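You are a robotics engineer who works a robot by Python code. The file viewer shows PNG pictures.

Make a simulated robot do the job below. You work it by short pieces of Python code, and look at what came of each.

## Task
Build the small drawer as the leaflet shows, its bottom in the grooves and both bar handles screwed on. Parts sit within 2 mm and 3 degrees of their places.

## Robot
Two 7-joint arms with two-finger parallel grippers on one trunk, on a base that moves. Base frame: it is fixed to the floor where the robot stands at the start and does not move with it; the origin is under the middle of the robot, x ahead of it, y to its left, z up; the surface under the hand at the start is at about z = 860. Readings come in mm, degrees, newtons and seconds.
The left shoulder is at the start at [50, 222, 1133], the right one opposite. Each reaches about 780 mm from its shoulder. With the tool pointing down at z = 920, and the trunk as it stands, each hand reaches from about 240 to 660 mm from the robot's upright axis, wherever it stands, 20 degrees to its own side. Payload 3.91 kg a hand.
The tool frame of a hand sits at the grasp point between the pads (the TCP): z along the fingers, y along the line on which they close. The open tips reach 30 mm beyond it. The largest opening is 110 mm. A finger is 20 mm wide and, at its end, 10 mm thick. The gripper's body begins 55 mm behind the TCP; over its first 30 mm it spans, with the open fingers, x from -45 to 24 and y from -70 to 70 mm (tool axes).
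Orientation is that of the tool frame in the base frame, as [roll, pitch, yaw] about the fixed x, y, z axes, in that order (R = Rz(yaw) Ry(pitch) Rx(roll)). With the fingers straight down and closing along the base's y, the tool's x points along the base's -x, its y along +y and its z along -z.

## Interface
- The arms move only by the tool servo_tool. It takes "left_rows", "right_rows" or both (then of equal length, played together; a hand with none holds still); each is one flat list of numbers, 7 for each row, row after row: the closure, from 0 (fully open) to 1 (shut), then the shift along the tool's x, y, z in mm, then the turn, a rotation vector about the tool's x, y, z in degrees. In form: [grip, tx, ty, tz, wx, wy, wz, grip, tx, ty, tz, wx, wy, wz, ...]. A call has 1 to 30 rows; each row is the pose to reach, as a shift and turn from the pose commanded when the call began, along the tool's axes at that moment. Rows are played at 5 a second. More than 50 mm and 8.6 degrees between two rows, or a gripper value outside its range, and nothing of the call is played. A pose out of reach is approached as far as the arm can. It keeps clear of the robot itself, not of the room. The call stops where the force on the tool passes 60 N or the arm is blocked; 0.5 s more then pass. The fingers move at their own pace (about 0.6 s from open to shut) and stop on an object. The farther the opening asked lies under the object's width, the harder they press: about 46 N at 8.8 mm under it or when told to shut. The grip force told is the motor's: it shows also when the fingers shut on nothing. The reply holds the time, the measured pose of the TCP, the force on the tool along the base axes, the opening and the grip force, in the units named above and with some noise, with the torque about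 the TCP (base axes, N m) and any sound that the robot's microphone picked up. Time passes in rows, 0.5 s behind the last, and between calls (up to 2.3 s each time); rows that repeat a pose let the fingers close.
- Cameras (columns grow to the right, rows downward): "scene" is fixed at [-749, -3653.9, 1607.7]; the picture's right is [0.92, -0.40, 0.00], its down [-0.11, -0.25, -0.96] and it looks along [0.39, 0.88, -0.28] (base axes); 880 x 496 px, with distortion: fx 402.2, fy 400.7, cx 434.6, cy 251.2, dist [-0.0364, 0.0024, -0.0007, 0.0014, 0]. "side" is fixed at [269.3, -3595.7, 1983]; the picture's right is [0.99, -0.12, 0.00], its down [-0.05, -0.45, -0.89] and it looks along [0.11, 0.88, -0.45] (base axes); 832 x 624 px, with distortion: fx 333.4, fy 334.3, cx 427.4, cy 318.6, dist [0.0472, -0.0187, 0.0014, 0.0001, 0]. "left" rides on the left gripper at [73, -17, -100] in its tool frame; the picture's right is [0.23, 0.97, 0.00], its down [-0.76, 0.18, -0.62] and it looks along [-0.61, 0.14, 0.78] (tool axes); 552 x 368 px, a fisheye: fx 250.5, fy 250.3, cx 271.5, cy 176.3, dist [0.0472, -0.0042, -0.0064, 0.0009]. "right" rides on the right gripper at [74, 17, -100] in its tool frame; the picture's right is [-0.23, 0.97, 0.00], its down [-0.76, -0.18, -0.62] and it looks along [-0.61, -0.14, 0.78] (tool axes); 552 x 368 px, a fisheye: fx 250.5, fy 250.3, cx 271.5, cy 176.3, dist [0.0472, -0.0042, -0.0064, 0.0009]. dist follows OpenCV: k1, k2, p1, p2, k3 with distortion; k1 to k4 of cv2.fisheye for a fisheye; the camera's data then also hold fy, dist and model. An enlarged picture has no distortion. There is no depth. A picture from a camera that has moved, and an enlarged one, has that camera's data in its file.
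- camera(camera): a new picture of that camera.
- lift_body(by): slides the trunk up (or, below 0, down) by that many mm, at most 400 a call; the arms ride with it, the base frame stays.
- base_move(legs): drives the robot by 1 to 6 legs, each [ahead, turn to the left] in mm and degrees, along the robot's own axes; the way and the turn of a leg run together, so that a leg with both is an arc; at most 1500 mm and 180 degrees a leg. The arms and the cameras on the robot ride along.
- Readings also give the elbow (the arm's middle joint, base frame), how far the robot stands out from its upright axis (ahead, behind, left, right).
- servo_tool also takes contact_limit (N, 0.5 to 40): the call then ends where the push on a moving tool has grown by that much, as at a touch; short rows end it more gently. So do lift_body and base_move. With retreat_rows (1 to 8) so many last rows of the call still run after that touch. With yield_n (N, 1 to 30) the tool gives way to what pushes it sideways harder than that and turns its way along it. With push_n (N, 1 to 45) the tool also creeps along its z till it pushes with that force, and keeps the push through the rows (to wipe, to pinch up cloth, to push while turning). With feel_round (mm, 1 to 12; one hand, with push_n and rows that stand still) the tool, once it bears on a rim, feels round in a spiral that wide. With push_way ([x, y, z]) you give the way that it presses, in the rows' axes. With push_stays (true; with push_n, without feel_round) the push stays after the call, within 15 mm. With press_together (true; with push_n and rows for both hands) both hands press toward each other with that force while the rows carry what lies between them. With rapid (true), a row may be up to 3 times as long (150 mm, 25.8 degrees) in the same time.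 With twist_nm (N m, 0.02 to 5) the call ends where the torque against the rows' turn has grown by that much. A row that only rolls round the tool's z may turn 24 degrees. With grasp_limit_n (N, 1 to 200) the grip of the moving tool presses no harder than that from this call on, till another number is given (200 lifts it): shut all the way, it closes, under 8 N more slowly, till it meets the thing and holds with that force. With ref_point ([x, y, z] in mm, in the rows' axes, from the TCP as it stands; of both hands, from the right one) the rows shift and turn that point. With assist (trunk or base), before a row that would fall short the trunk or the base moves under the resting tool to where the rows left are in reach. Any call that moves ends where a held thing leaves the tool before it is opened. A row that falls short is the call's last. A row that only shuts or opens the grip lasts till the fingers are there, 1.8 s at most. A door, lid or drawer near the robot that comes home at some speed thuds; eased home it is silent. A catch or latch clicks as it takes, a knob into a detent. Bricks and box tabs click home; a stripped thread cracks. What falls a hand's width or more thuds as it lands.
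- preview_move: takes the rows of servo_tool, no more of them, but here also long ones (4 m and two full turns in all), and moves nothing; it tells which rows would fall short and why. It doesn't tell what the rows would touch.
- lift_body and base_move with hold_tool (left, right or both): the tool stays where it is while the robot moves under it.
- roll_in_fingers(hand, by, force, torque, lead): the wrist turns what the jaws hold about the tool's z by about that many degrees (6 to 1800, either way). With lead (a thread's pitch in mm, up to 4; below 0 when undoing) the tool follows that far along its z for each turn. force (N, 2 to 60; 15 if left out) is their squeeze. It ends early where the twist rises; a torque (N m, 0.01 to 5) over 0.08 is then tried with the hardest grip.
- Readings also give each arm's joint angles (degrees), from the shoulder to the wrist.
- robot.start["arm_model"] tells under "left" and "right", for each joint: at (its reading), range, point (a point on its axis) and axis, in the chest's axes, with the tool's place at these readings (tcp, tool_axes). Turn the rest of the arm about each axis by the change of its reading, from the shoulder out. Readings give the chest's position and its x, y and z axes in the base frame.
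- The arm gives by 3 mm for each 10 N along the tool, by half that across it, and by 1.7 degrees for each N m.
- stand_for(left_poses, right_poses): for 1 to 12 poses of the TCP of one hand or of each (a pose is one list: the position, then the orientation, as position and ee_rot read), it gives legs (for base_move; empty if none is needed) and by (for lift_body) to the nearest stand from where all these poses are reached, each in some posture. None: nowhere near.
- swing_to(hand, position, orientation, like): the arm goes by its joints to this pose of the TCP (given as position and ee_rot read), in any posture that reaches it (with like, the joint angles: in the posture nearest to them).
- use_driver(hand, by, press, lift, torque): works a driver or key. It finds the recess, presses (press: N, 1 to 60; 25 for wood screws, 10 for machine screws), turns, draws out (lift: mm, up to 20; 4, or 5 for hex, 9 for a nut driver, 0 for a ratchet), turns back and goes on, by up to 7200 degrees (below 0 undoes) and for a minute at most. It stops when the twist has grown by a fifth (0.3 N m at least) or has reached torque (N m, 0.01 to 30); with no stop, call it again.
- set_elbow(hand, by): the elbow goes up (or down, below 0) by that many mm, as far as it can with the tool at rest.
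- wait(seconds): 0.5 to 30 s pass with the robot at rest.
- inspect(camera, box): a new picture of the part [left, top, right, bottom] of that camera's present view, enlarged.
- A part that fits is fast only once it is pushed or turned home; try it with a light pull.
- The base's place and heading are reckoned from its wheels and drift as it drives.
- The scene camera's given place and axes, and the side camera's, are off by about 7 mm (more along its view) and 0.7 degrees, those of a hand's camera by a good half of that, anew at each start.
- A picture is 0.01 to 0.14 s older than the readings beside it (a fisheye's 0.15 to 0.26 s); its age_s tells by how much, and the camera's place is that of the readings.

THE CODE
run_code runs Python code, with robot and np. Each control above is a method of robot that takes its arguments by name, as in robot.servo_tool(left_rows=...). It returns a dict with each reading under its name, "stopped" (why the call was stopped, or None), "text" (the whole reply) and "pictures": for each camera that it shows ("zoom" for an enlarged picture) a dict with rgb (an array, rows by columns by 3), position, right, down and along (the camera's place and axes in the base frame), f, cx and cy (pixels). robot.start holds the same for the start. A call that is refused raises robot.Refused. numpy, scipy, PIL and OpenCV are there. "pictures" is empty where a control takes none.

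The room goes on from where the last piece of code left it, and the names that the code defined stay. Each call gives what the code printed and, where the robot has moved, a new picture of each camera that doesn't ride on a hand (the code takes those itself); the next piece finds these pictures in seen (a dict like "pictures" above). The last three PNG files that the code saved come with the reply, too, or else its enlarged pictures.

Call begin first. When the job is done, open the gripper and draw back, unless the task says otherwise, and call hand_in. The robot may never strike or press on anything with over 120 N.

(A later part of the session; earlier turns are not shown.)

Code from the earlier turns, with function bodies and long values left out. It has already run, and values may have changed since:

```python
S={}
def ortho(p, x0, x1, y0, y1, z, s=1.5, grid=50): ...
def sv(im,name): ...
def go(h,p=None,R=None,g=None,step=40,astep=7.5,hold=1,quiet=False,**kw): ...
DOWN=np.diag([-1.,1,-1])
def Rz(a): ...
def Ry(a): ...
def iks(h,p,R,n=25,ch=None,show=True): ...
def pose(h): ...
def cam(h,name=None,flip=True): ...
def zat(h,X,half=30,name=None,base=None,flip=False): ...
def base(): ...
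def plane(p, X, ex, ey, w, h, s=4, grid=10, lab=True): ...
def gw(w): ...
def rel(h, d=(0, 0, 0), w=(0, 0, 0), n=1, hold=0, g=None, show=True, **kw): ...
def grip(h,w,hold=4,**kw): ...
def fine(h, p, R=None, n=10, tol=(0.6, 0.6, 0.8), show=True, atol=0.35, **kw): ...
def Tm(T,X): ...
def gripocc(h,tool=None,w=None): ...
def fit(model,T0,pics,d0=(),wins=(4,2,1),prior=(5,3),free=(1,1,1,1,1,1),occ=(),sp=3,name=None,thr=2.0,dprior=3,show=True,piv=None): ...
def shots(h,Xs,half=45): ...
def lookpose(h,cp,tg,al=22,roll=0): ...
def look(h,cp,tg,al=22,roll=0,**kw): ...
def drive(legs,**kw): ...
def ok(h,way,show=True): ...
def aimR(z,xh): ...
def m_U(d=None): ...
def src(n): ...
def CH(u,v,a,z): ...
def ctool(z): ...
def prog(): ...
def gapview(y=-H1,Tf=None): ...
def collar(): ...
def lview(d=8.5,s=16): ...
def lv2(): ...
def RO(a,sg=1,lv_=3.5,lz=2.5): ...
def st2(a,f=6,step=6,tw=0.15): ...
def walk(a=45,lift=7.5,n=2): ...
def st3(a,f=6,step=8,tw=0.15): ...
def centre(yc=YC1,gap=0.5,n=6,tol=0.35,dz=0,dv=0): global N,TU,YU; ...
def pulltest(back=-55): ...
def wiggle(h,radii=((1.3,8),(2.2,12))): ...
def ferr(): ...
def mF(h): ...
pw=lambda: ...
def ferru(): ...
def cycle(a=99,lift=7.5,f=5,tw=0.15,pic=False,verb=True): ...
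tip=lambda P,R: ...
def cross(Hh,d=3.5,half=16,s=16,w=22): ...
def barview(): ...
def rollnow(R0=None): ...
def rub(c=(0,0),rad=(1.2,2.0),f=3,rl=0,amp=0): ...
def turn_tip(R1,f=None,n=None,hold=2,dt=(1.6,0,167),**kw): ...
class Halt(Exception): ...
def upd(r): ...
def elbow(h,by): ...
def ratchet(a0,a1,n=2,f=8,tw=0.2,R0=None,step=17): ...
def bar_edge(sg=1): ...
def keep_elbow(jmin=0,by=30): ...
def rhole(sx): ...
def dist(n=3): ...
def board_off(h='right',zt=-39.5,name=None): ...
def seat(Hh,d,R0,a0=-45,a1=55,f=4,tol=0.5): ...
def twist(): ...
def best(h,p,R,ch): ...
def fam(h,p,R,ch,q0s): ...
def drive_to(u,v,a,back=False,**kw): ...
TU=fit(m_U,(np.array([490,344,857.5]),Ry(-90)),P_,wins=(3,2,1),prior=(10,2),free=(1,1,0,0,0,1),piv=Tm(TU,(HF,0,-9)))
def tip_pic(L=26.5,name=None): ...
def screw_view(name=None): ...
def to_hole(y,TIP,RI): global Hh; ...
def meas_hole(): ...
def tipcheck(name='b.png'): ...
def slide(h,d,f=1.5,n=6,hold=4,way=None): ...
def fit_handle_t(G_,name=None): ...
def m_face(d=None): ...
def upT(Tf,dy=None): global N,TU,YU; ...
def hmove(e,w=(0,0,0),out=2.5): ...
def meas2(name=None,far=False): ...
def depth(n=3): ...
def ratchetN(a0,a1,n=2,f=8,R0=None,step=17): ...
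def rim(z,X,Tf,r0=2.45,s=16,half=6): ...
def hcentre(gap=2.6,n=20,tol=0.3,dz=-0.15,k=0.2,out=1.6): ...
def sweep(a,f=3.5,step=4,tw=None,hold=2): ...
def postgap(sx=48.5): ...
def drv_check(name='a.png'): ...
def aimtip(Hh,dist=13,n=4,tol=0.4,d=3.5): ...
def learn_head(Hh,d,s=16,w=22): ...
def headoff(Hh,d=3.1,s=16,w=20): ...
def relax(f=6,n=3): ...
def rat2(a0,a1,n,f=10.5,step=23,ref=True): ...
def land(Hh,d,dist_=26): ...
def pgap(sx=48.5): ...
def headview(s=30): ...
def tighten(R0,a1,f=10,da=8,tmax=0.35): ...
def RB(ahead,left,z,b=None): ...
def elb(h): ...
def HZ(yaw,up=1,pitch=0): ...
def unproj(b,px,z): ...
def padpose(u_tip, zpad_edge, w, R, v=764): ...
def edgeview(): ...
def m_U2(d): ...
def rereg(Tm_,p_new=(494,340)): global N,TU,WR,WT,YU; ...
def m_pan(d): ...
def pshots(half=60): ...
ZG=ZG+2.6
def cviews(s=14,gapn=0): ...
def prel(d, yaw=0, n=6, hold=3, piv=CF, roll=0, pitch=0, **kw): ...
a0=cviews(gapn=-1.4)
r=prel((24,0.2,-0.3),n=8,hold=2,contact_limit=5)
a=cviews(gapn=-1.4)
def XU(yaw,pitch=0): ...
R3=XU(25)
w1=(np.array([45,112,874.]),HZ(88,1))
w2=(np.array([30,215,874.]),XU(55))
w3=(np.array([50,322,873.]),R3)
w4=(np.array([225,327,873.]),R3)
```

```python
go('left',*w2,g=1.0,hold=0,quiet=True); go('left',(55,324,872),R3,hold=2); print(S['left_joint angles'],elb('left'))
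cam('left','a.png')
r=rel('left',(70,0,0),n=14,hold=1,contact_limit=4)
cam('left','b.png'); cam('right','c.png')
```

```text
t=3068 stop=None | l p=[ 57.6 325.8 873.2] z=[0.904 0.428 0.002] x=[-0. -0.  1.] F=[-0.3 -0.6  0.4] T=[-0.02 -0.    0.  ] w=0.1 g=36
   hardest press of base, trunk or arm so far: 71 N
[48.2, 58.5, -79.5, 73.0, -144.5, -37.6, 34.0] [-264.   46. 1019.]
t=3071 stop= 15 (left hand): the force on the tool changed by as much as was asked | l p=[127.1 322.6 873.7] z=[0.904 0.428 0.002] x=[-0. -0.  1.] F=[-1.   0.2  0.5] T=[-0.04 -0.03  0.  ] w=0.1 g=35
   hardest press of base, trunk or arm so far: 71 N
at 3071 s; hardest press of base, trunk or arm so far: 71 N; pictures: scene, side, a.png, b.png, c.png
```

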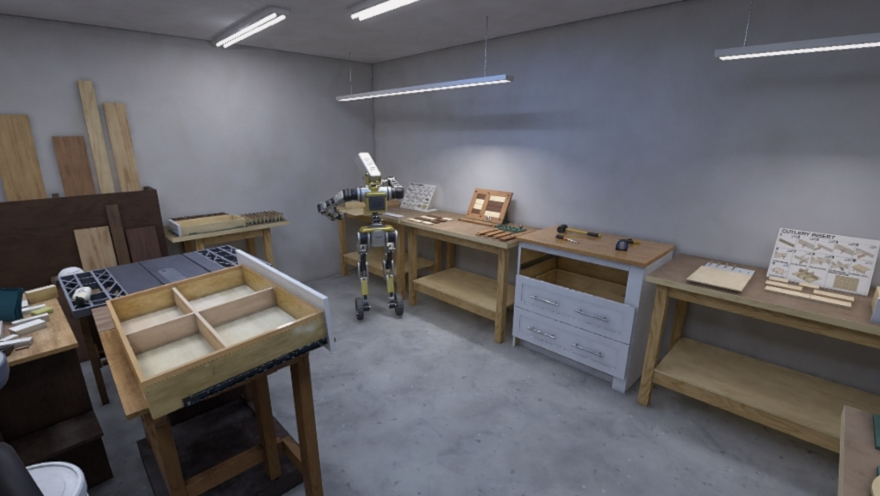

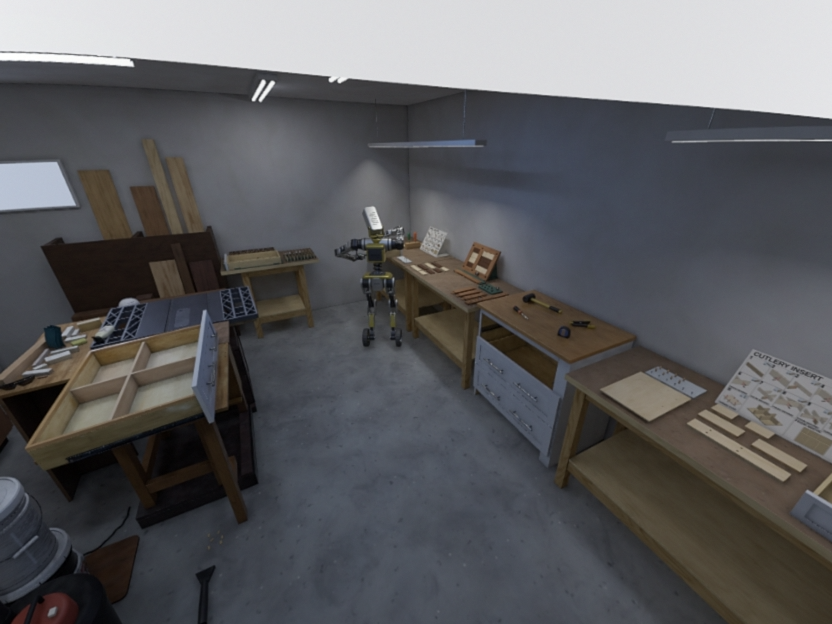

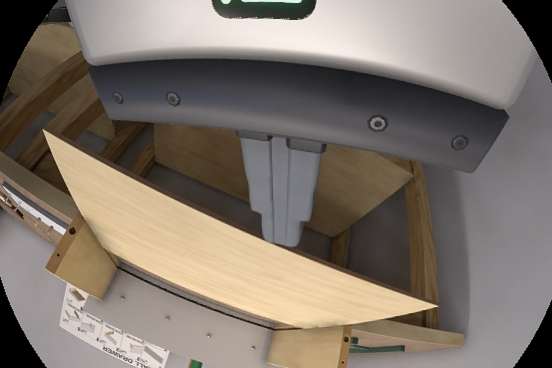

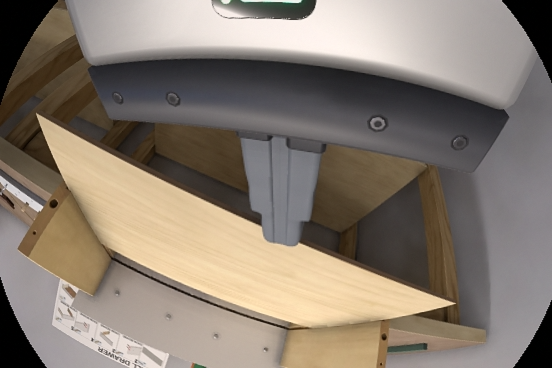

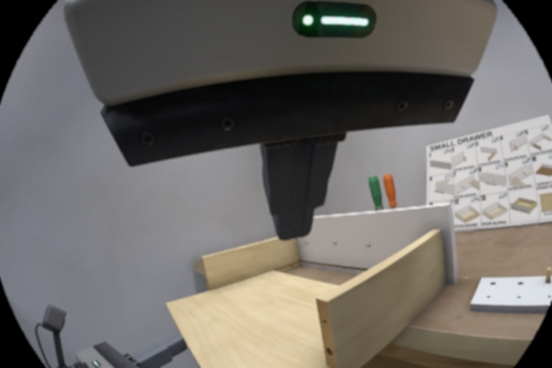

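```python
a0=cviews(gapn=-1.4)
for i in range(3):
    d=199-pose('left')[0][0]
    if d<3: break
    r=rel('left',(d,0,0),n=max(2,int(d/4)),hold=1,contact_limit=5)
a1=cviews(gapn=-1.4)
r=rel('left',(15,0,0),n=12,hold=2,contact_limit=5); a2=cviews(gapn=-1.4)
sv(np.vstack([a0,a1,a2]),'a.png'); cam('left','b.png'); cam('right','c.png')
```

```text
t=3075 stop=None | l p=[198.6 322.8 872.9] z=[0.905 0.426 0.   ] x=[-0. -0.  1.] F=[-0.1 -0.2  0.8] T=[ 0.02 -0.04  0.01] w=0.1 g=35
   hardest press of base, trunk or arm so far: 71 N
t=3078 stop=None | l p=[211.5 322.3 874.8] z=[0.905 0.426 0.002] x=[-0. -0.  1.] F=[-0.8  0.1  0.5] T=[ 0.03  0.   -0.01] w=0.1 g=36
   hardest press of base, trunk or arm so far: 71 N
at 3078 s; hardest press of base, trunk or arm so far: 71 N; pictures: scene, side, a.png, b.png, c.png
```

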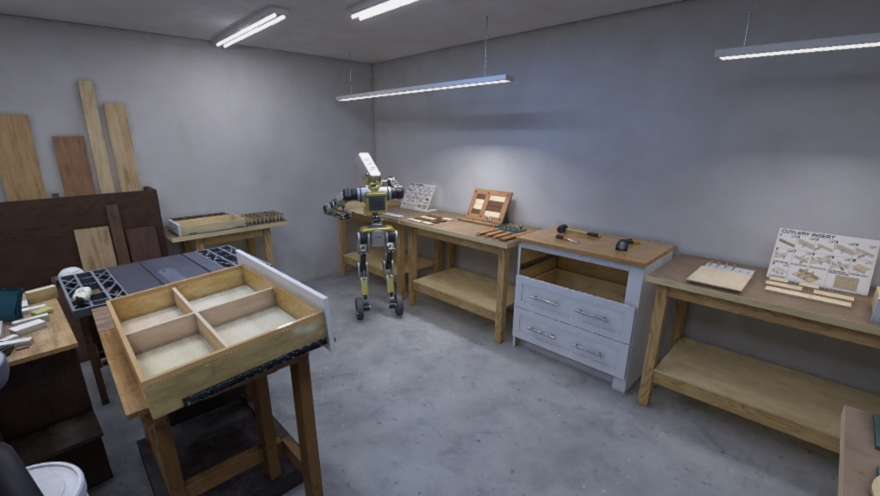

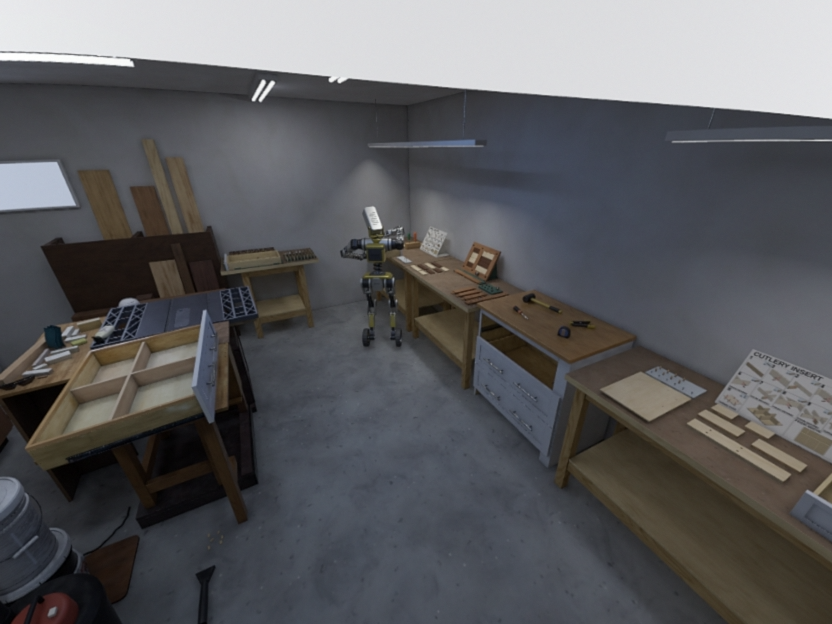

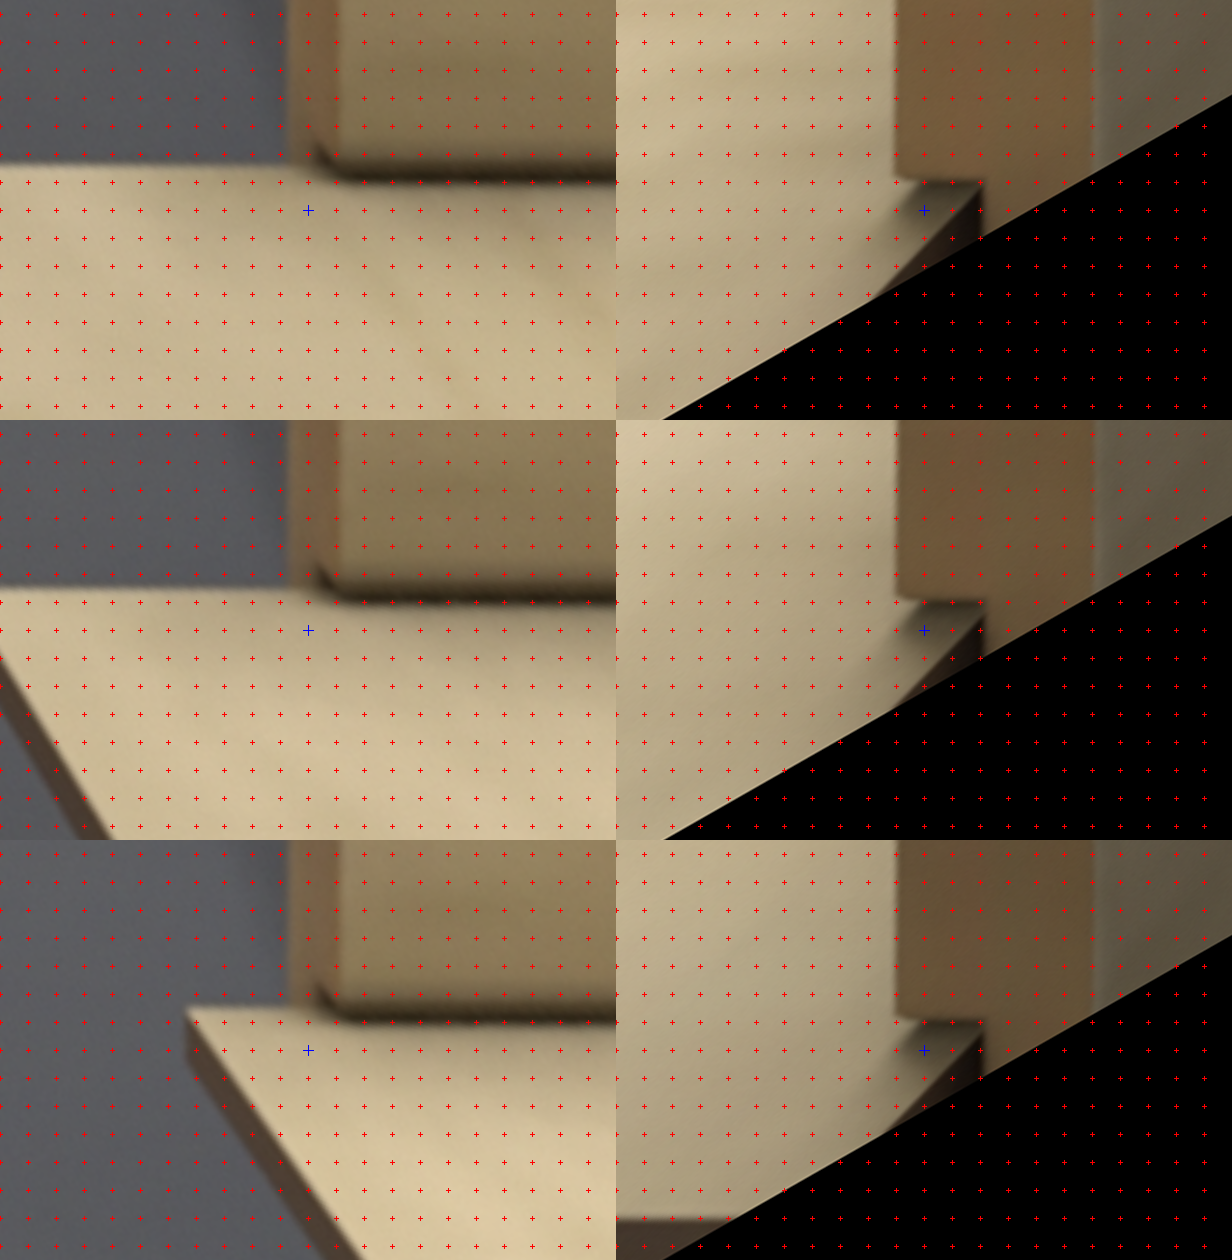

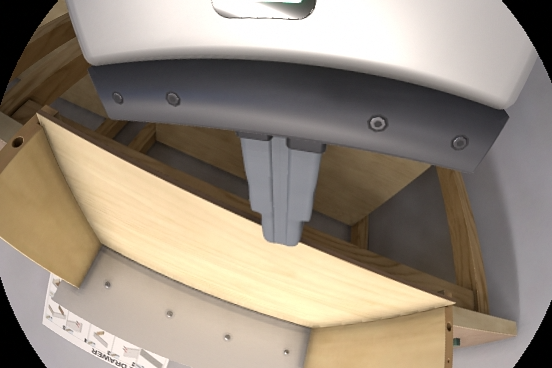

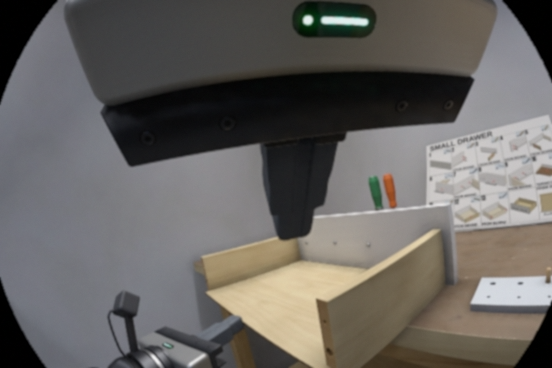

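```python
r=rel('left',(7,0,0),n=10,hold=2,contact_limit=7); a2=cviews(gapn=-1.4)
rel('left',(-25,0,0),n=3,hold=2)
b=cam('left'); ims=[]
for sg in (1,-1):
    X=np.array([251,340+sg*178,ZG+1]); z=zat('left',X,30,base=b); ims.append(plane(z,X,(0,-1,0),(-1,0,0),44,30,14,2))
sv(np.vstack([a2,np.hstack(ims)]),'a.png'); cam('left','b.png')
```

```text
t=3081 stop=None | l p=[217.6 323.  873.7] z=[0.903 0.43  0.002] x=[-0. -0.  1.] F=[-3.8  0.8  0.7] T=[ 0.02 -0.03  0.05] w=0.1 g=36
   hardest press of base, trunk or arm so far: 71 N
t=3082 stop=None | l p=[196.9 322.1 872.6] z=[0.905 0.426 0.002] x=[-0. -0.  1.] F=[ 1.   0.5 -0.4] T=[-0.01 -0.02 -0.06] w=0.1 g=36
   hardest press of base, trunk or arm so far: 71 N
at 3082 s; hardest press of base, trunk or arm so far: 71 N; pictures: scene, side, a.png, b.png
```

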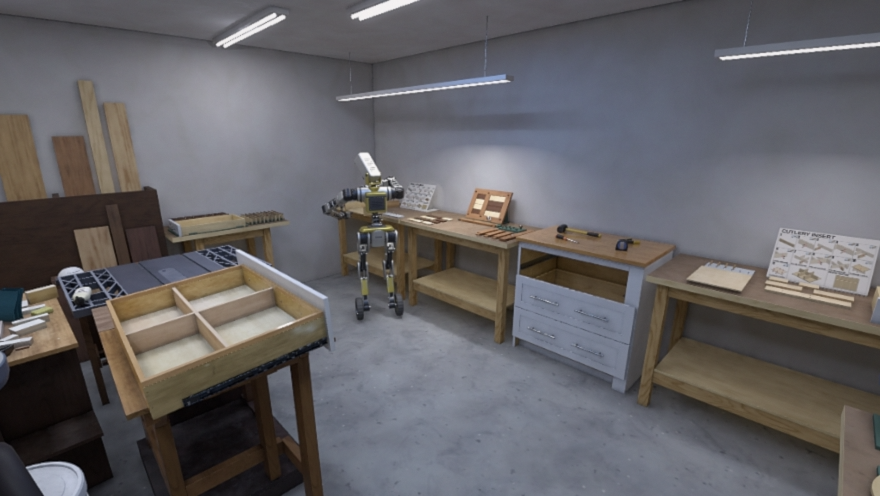

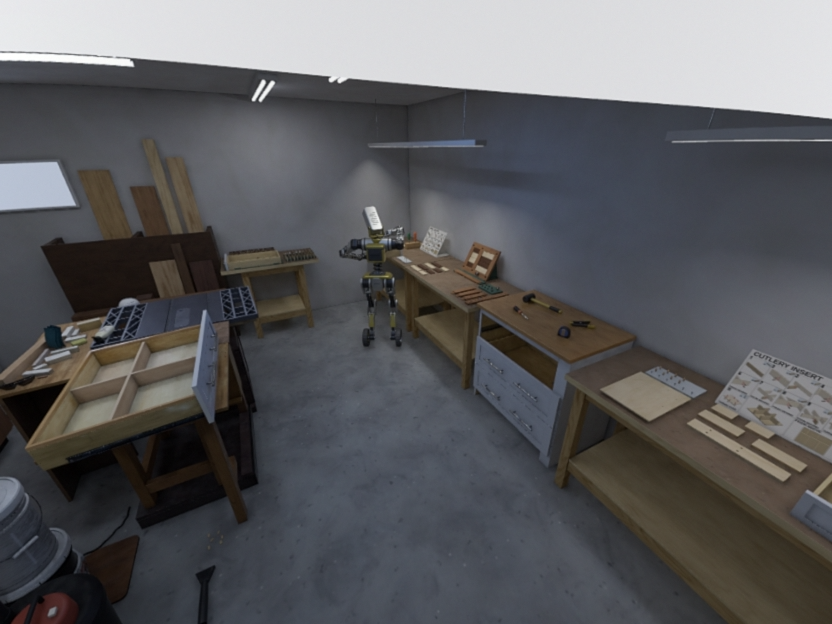

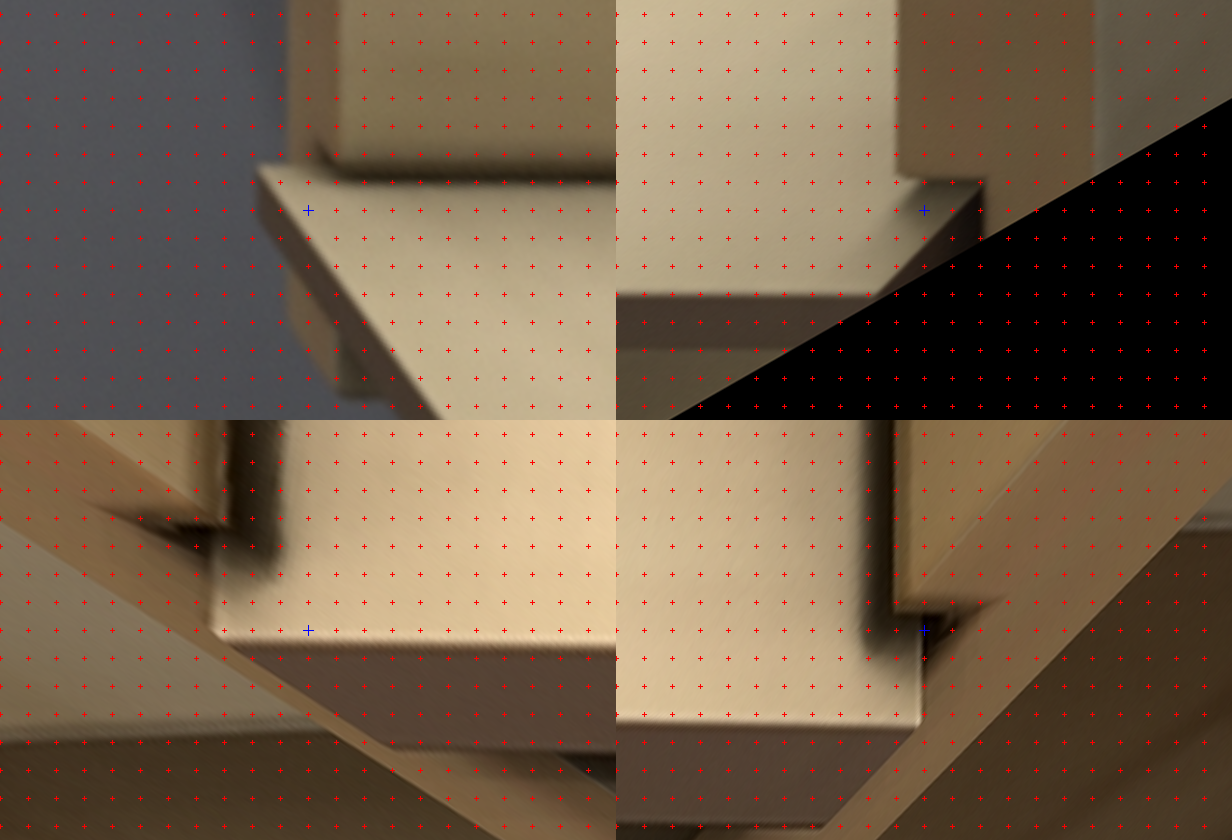

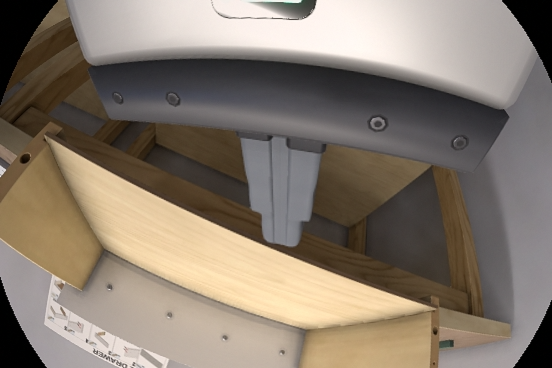

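```python
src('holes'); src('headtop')
p,R=pose('right'); go('right',(400,-40,1150),Rz(60)@Ry(-25)@DOWN,quiet=True); print(S['right_joint angles'])
rel('left',(-60,0,0),n=2,show=False); 
Rq=Rz(45)@DOWN; pq=np.array([130,120,1080.])
print(S['left_joint angles']); 
for sg in (1,-1):
    mid=XU(25)@Rz(90*sg); print(sg,ok('left',[(np.array([120,230,990.]),mid),(pq,Rq)]))
```

```text
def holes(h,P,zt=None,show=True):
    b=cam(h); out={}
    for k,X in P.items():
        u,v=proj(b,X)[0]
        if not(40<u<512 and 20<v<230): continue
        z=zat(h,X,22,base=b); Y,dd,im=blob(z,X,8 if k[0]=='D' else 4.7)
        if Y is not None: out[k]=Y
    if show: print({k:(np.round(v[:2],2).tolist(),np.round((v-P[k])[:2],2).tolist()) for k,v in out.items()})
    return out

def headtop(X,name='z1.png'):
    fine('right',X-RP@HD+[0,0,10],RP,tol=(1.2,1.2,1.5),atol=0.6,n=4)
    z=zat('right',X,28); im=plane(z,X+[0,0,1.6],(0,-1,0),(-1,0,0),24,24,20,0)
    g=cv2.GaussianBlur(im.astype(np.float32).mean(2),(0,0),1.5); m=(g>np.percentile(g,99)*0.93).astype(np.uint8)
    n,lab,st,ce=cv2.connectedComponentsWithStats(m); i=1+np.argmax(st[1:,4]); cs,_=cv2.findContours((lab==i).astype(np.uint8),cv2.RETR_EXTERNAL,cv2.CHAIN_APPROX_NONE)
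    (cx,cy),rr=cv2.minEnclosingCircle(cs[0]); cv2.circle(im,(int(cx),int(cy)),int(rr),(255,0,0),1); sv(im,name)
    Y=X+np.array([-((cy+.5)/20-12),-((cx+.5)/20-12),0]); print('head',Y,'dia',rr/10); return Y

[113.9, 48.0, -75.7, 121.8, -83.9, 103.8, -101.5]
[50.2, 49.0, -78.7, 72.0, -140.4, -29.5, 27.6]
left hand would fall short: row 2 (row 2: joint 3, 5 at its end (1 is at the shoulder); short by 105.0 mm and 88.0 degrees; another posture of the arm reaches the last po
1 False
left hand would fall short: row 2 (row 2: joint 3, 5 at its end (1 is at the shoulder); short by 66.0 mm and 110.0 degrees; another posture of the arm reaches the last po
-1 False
at 3085 s; hardest press of base, trunk or arm so far: 71 N; pictures: scene, side
```

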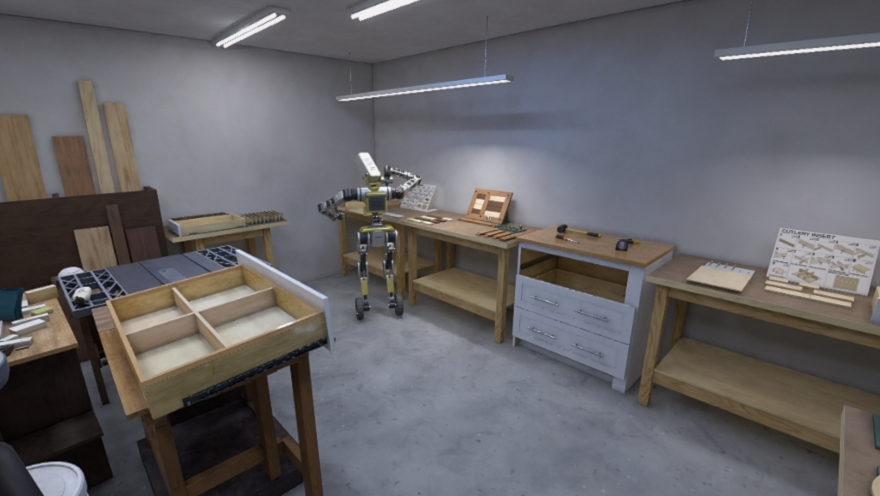

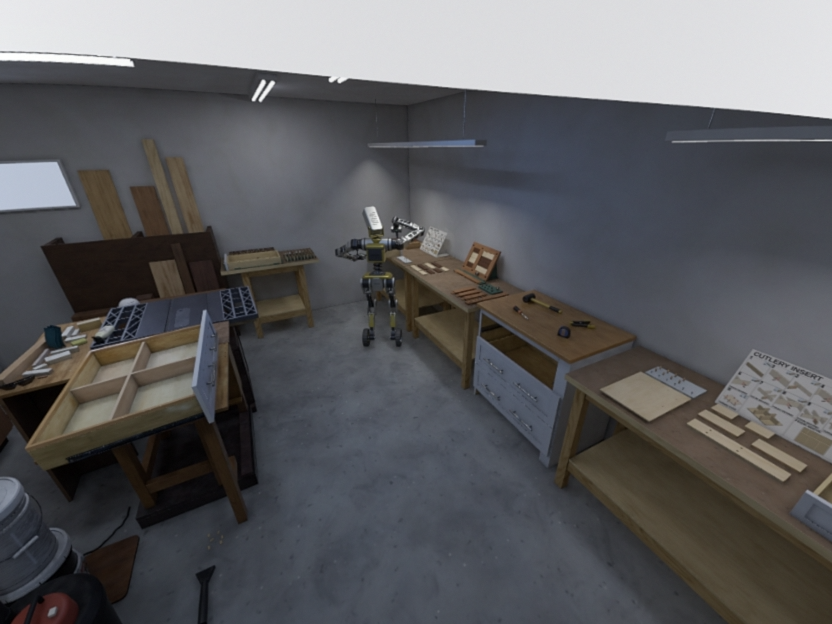

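```python
hd=base()[2]; pq=RB(450,170,1060)
for y in (-20,-40,-70):
    print(y,ok('left',[(np.array([130,230,1020.]),XU(30,35)),(pq,XU(hd+y,88))]))
for y in (0,-30,-60): 
    print(y); iks('left',(492,-10,907),XU(25+y,90),n=10,ch=CH(79,-317,25,1135))
```

```text
every row is in reach
-20 True
every row is in reach
-40 True
every row is in reach
-70 True
0
   left [  92.   25. -100.   82.   93.  -81. -124.] margin 34 elbow [ 239.  122. 1141.]
   left [ 91.  25. -99.  82. -88.  82.  56.] margin 33 elbow [ 238.  122. 1138.]
-30
   left [ 91.  25. -99.  82. -87.  82.  26.] margin 33 elbow [ 239.  122. 1139.]
   left [  92.   25. -100.   82.   93.  -81. -154.] margin 18 elbow [ 239.  122. 1141.]
-60
   left [ 91.  25. -99.  82. -87.  82.  -4.] margin 33 elbow [ 239.  122. 1139.]
   left [  58.   15.  -47.   82.   51. -114.  166.] margin 1 elbow [235.  72. 993.]
at 3085 s; hardest press of base, trunk or arm so far: 71 N; pictures: scene, side
```

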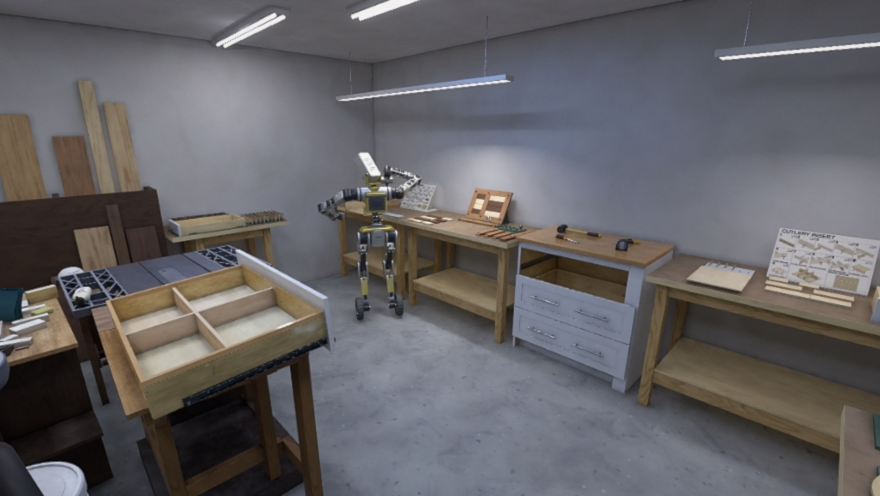

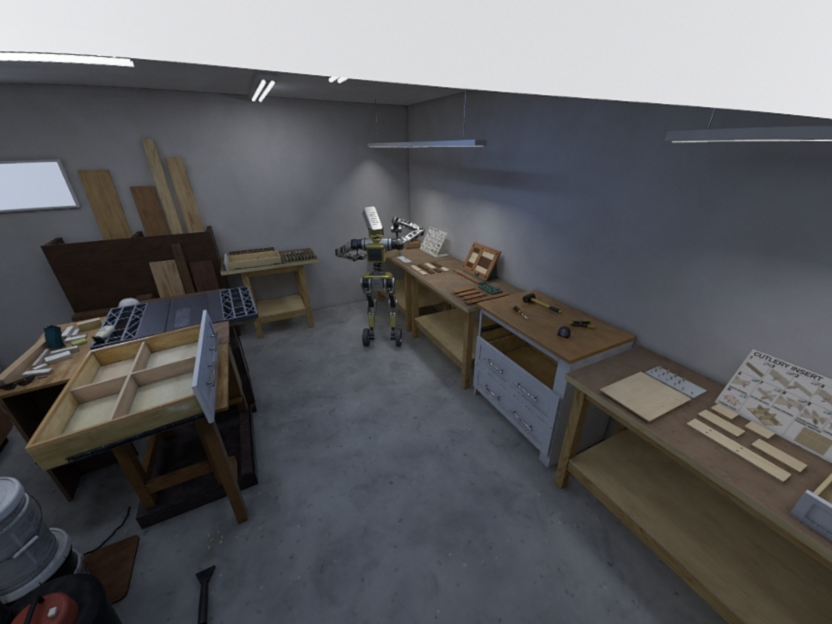

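```python
X0_=np.array([[0,0,1],[0,-1,0],[1,0,0.]])
def XU(yaw,pitch=0): return Rz(yaw)@Ry(pitch)@X0_
go('left',(130,230,1020),XU(30,35),hold=0,quiet=True); go('left',pq,XU(hd-30,90),g=gw(26)); print(S['left_joint angles'])
drive([[0,-40]])
RP2=XU(-5,90); go('left',(470,-25,985),RP2,hold=3); print(S['left_joint angles'])
b=cam('left','a.png'); z=zat('left',np.array([490,-30,880.]),75,base=b); sv(ortho(z,430,540,-100,40,888.5,6,10),'b.png')
```

```text
t=3088 stop=None | l p=[ 116.3  163.5 1060.8] z=[ 0.002 -0.    -1.   ] x=[0.82 0.57 0.  ] F=[-0.1  0.9  0.1] T=[ 0.02 -0.01 -0.01] w=26.1 g=0
   hardest press of base, trunk or arm so far: 71 N
[110.0, 40.4, -94.6, 96.9, -73.8, 96.5, 26.7]
t=3091 stop=None | l p=[ 411.4   33.2 1060. ] z=[ 0.005 -0.    -1.   ] x=[ 1.   -0.08  0.01] F=[-0.3 -0.5 -0.3] T=[-0.    0.02  0.  ] w=26.1 g=0 | r p=[ 499.8 -302.3 1149.4] z=[ 0.395  0.151 -0.906] x=[-0.85 -0.32 -0.42] F=[ 0.4 -0.2 -0.9] T=[ 0.03 -0.01  0.  ] w=0.0 g=35
   hardest press of base, trunk or arm so far: 71 N
base [  82.12 -312.45   25.44] out [545.0, 293.0, 464.0, 494.0]
t=3092 stop=None | l p=[468.9 -25.4 986.2] z=[-0.004 -0.003 -1.   ] x=[ 1.   -0.09 -0.  ] F=[ 0.7 -0.3  0.2] T=[ 0.01 -0.   -0.02] w=26.1 g=0
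   hardest press of base, trunk or arm so far: 71 N
[101.3, 26.4, -97.4, 88.7, -79.7, 87.9, 30.8]
at 3092 s; hardest press of base, trunk or arm so far: 71 N; pictures: scene, side, a.png, b.png
```

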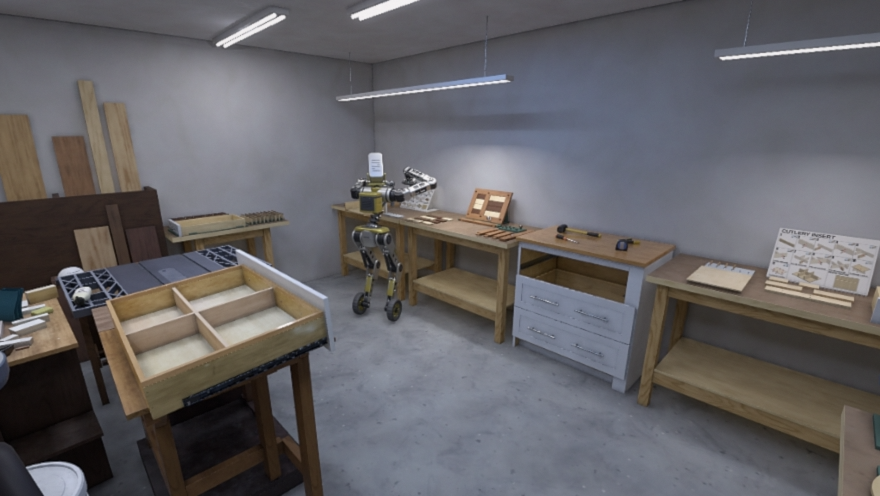

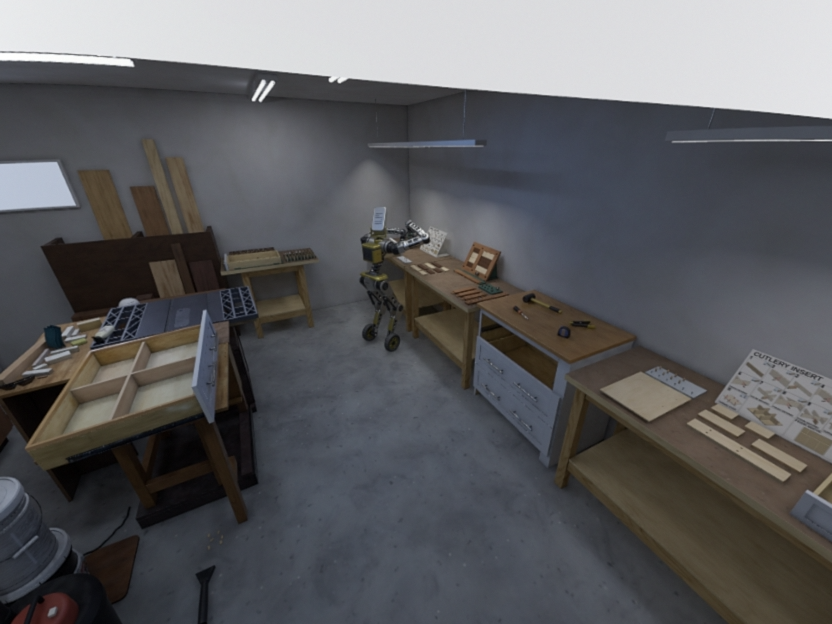

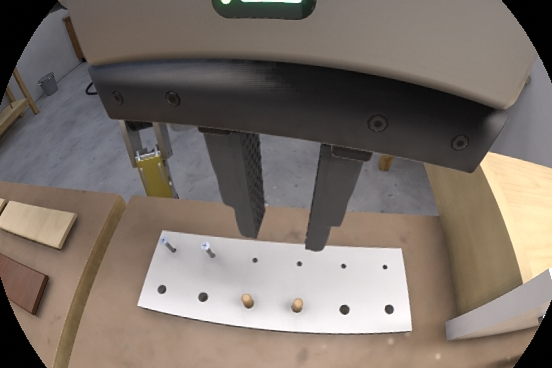

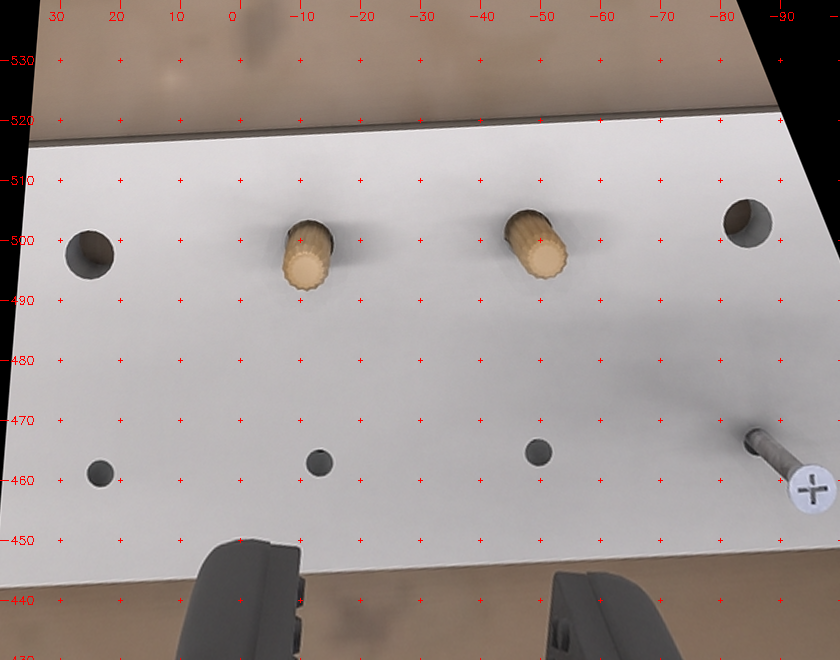

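```python
XD=[np.array([496.7,-50.9,888.5]),np.array([495.0,-10.8,888.5])]
RP2=XU(0,90)
def dowtop(X):
    z=zat('left',X,24); im=plane(z,X,(0,-1,0),(-1,0,0),24,24,16,2); return im
go('left',XD[0]+[0,0,45],RP2,g=gw(26),hold=3,quiet=True); a=dowtop(XD[0])
fine('left',XD[0]+[0,0,19],RP2,tol=(0.9,0.9,1.0))
grip('left',0); rel('left',(0,0,16),n=4,show=False); rel('left',(0,0,45),n=2,hold=2)
def dview(s=16):
    b=cam('left'); tl=ctool(b); X=Tm(tl,(0,0,42)); z=zat('left',X,30,base=b); return plane(z,X,tl[1][:,1],-tl[1][:,2],24,24,s,2)
sv(np.hstack([a,dview()]),'a.png')
```

```text
tries 3 t=3096 stop=None | l p=[496.5 -50.2 906.9] z=[ 0.002  0.002 -1.   ] x=[ 1. -0.  0.] F=[-0.4 -0.1 -0.4] T=[-0.03 -0.    0.05] w=26.1 g=0
   hardest press of base, trunk or arm so far: 71 N
t=3097 stop=None | l p=[496.6 -50.  906.9] z=[-0.002  0.    -1.   ] x=[ 1. -0. -0.] F=[ 0.4 -0.3 -0.5] T=[-0.02 -0.04 -0.02] w=6.0 g=46
   hardest press of base, trunk or arm so far: 71 N
t=3099 stop=None | l p=[496.5 -49.4 970.1] z=[-0.002  0.    -1.   ] x=[ 1. -0. -0.] F=[ 0.6  1.2 -0.7] T=[ 0.03 -0.01  0.01] w=6.0 g=46
   hardest press of base, trunk or arm so far: 71 N
at 3099 s; hardest press of base, trunk or arm so far: 71 N; pictures: scene, side, a.png
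```

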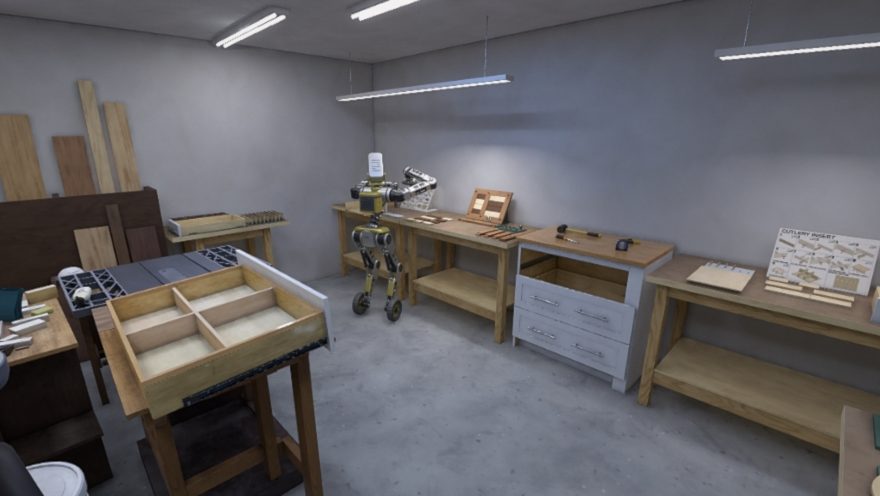

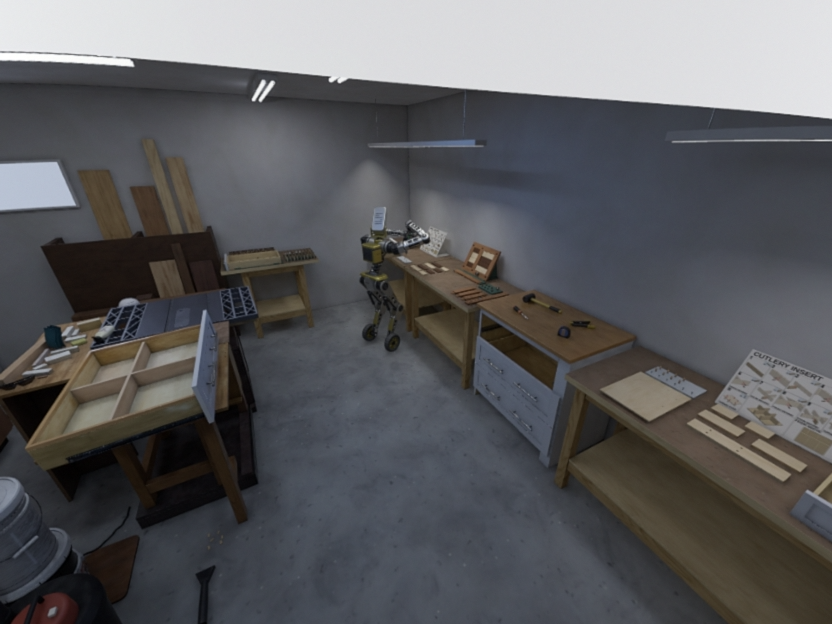

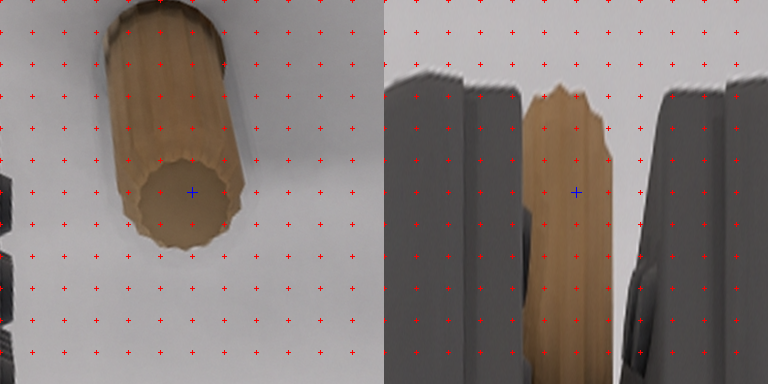

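```python
p,R=lookpose('right',(430,-300,1010),(496,-50,930),al=8); print(p)
if ok('right',[(p,R)]): look('right',(430,-300,1010),(496,-50,930),al=8)
tl=pose('left'); X=Tm(tl,(0,0,35)); z=zat('right',X,30,'b.png',flip=True)
sv(plane(z,X,tl[1][:,0],tl[1][:,2],40,40,14,2),'a.png'); print(z['position'])
```

```text
[ 477.57 -186.39 1034.4 ]
every row is in reach
[ 421.77 -297.91 1007.55]
at 3102 s; hardest press of base, trunk or arm so far: 71 N; pictures: scene, side, b.png, a.png
```

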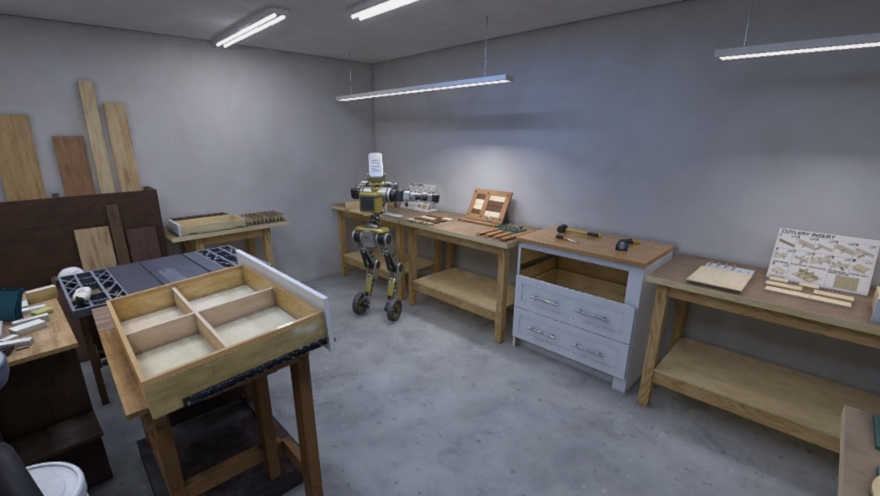

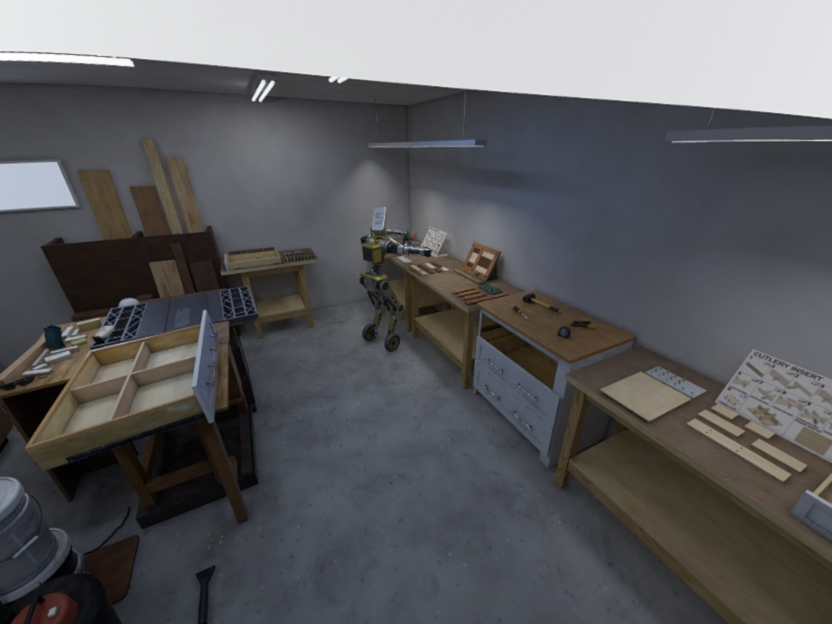

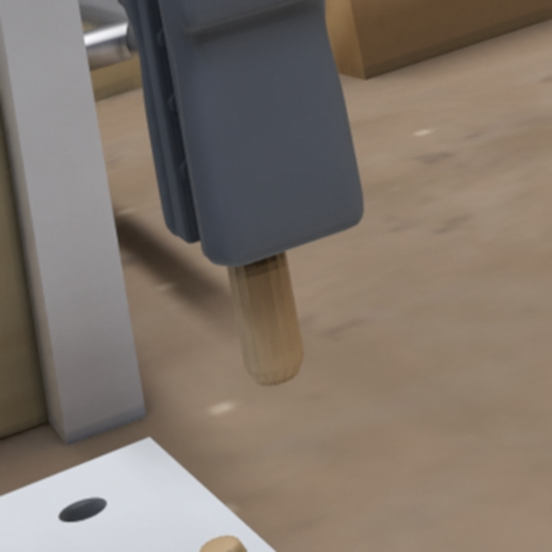

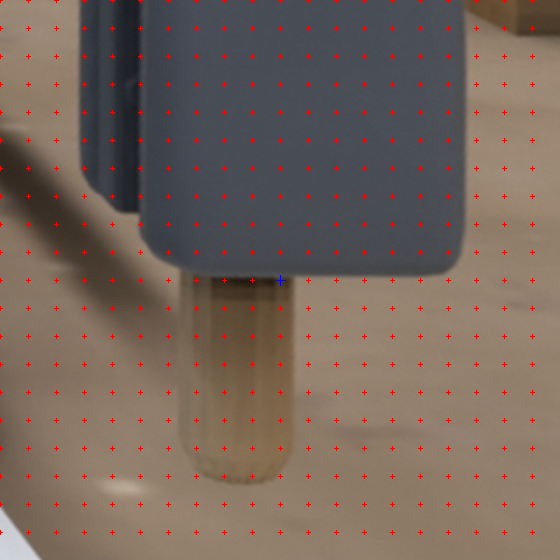

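```python
TIP=np.array([-3.3,0,48.5])
hd=base()[2]
go('right',RB(390,-190,1150),Rz(hd-5)@Ry(-25)@DOWN,quiet=True)
go('left',(440,-10,1060),XU(-5,90),hold=0,quiet=True); go('left',RB(450,170,1070),XU(hd-30,90),quiet=True)
drive([[0,38]])
LS=244.
def refitU(views,T0=None,name='b.png',wins=(8,4,2,1),free=(1,1,0,0,0,1)):
    T0=T0 or TU; P_=[]
    for h,cp,tg,pts in views:
        if cp is not None:
            p,R=lookpose(h,cp,tg,al=14)
            if ok(h,[(p,R)],show=False): look(h,cp,tg,al=14)
            else: print('no reach',cp)
        P_+=shots(h,[Tm(T0,x) for x in pts],60)
    return fit(m_U,T0,P_,free=free,wins=wins,name=name,occ=gripocc('left')+gripocc('right'))
TU=(np.array([494.,340,859.5]),TU[1])
T_=refitU([('right',(200,-20,1130),(330,200,880),[(40,-182,230),(60,-182,20),(40,182,230),(60,150,0)])])
rereg(T_)
```

```text
t=3109 stop=None | l p=[ 121.   169.4 1069.8] z=[-0.002  0.    -1.   ] x=[ 0.82  0.57 -0.  ] F=[-0.3  0.1  0.3] T=[ 0.01  0.05 -0.01] w=6.0 g=46 | r p=[ 420.3  -41.2 1148.7] z=[ 0.21   0.367 -0.906] x=[-0.45 -0.78 -0.42] F=[0.3 0.3 0.1] T=[0.   0.01 0.01] w=0.0 g=36
   hardest press of base, trunk or arm so far: 71 N
base [  80.67 -317.03   64.94] out [552.0, 293.0, 457.0, 505.0]
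fit n=634 med=0.30 in0.4=59% dx [ 2.84 -0.62  0.  ] dw [ 0.    0.   -0.28] dims []
rereg yaw -0.28 TU [494.  340.  859.5] base [  81.09 -318.47   65.22]
at 3111 s; hardest press of base, trunk or arm so far: 71 N; pictures: scene, side, b.png
```

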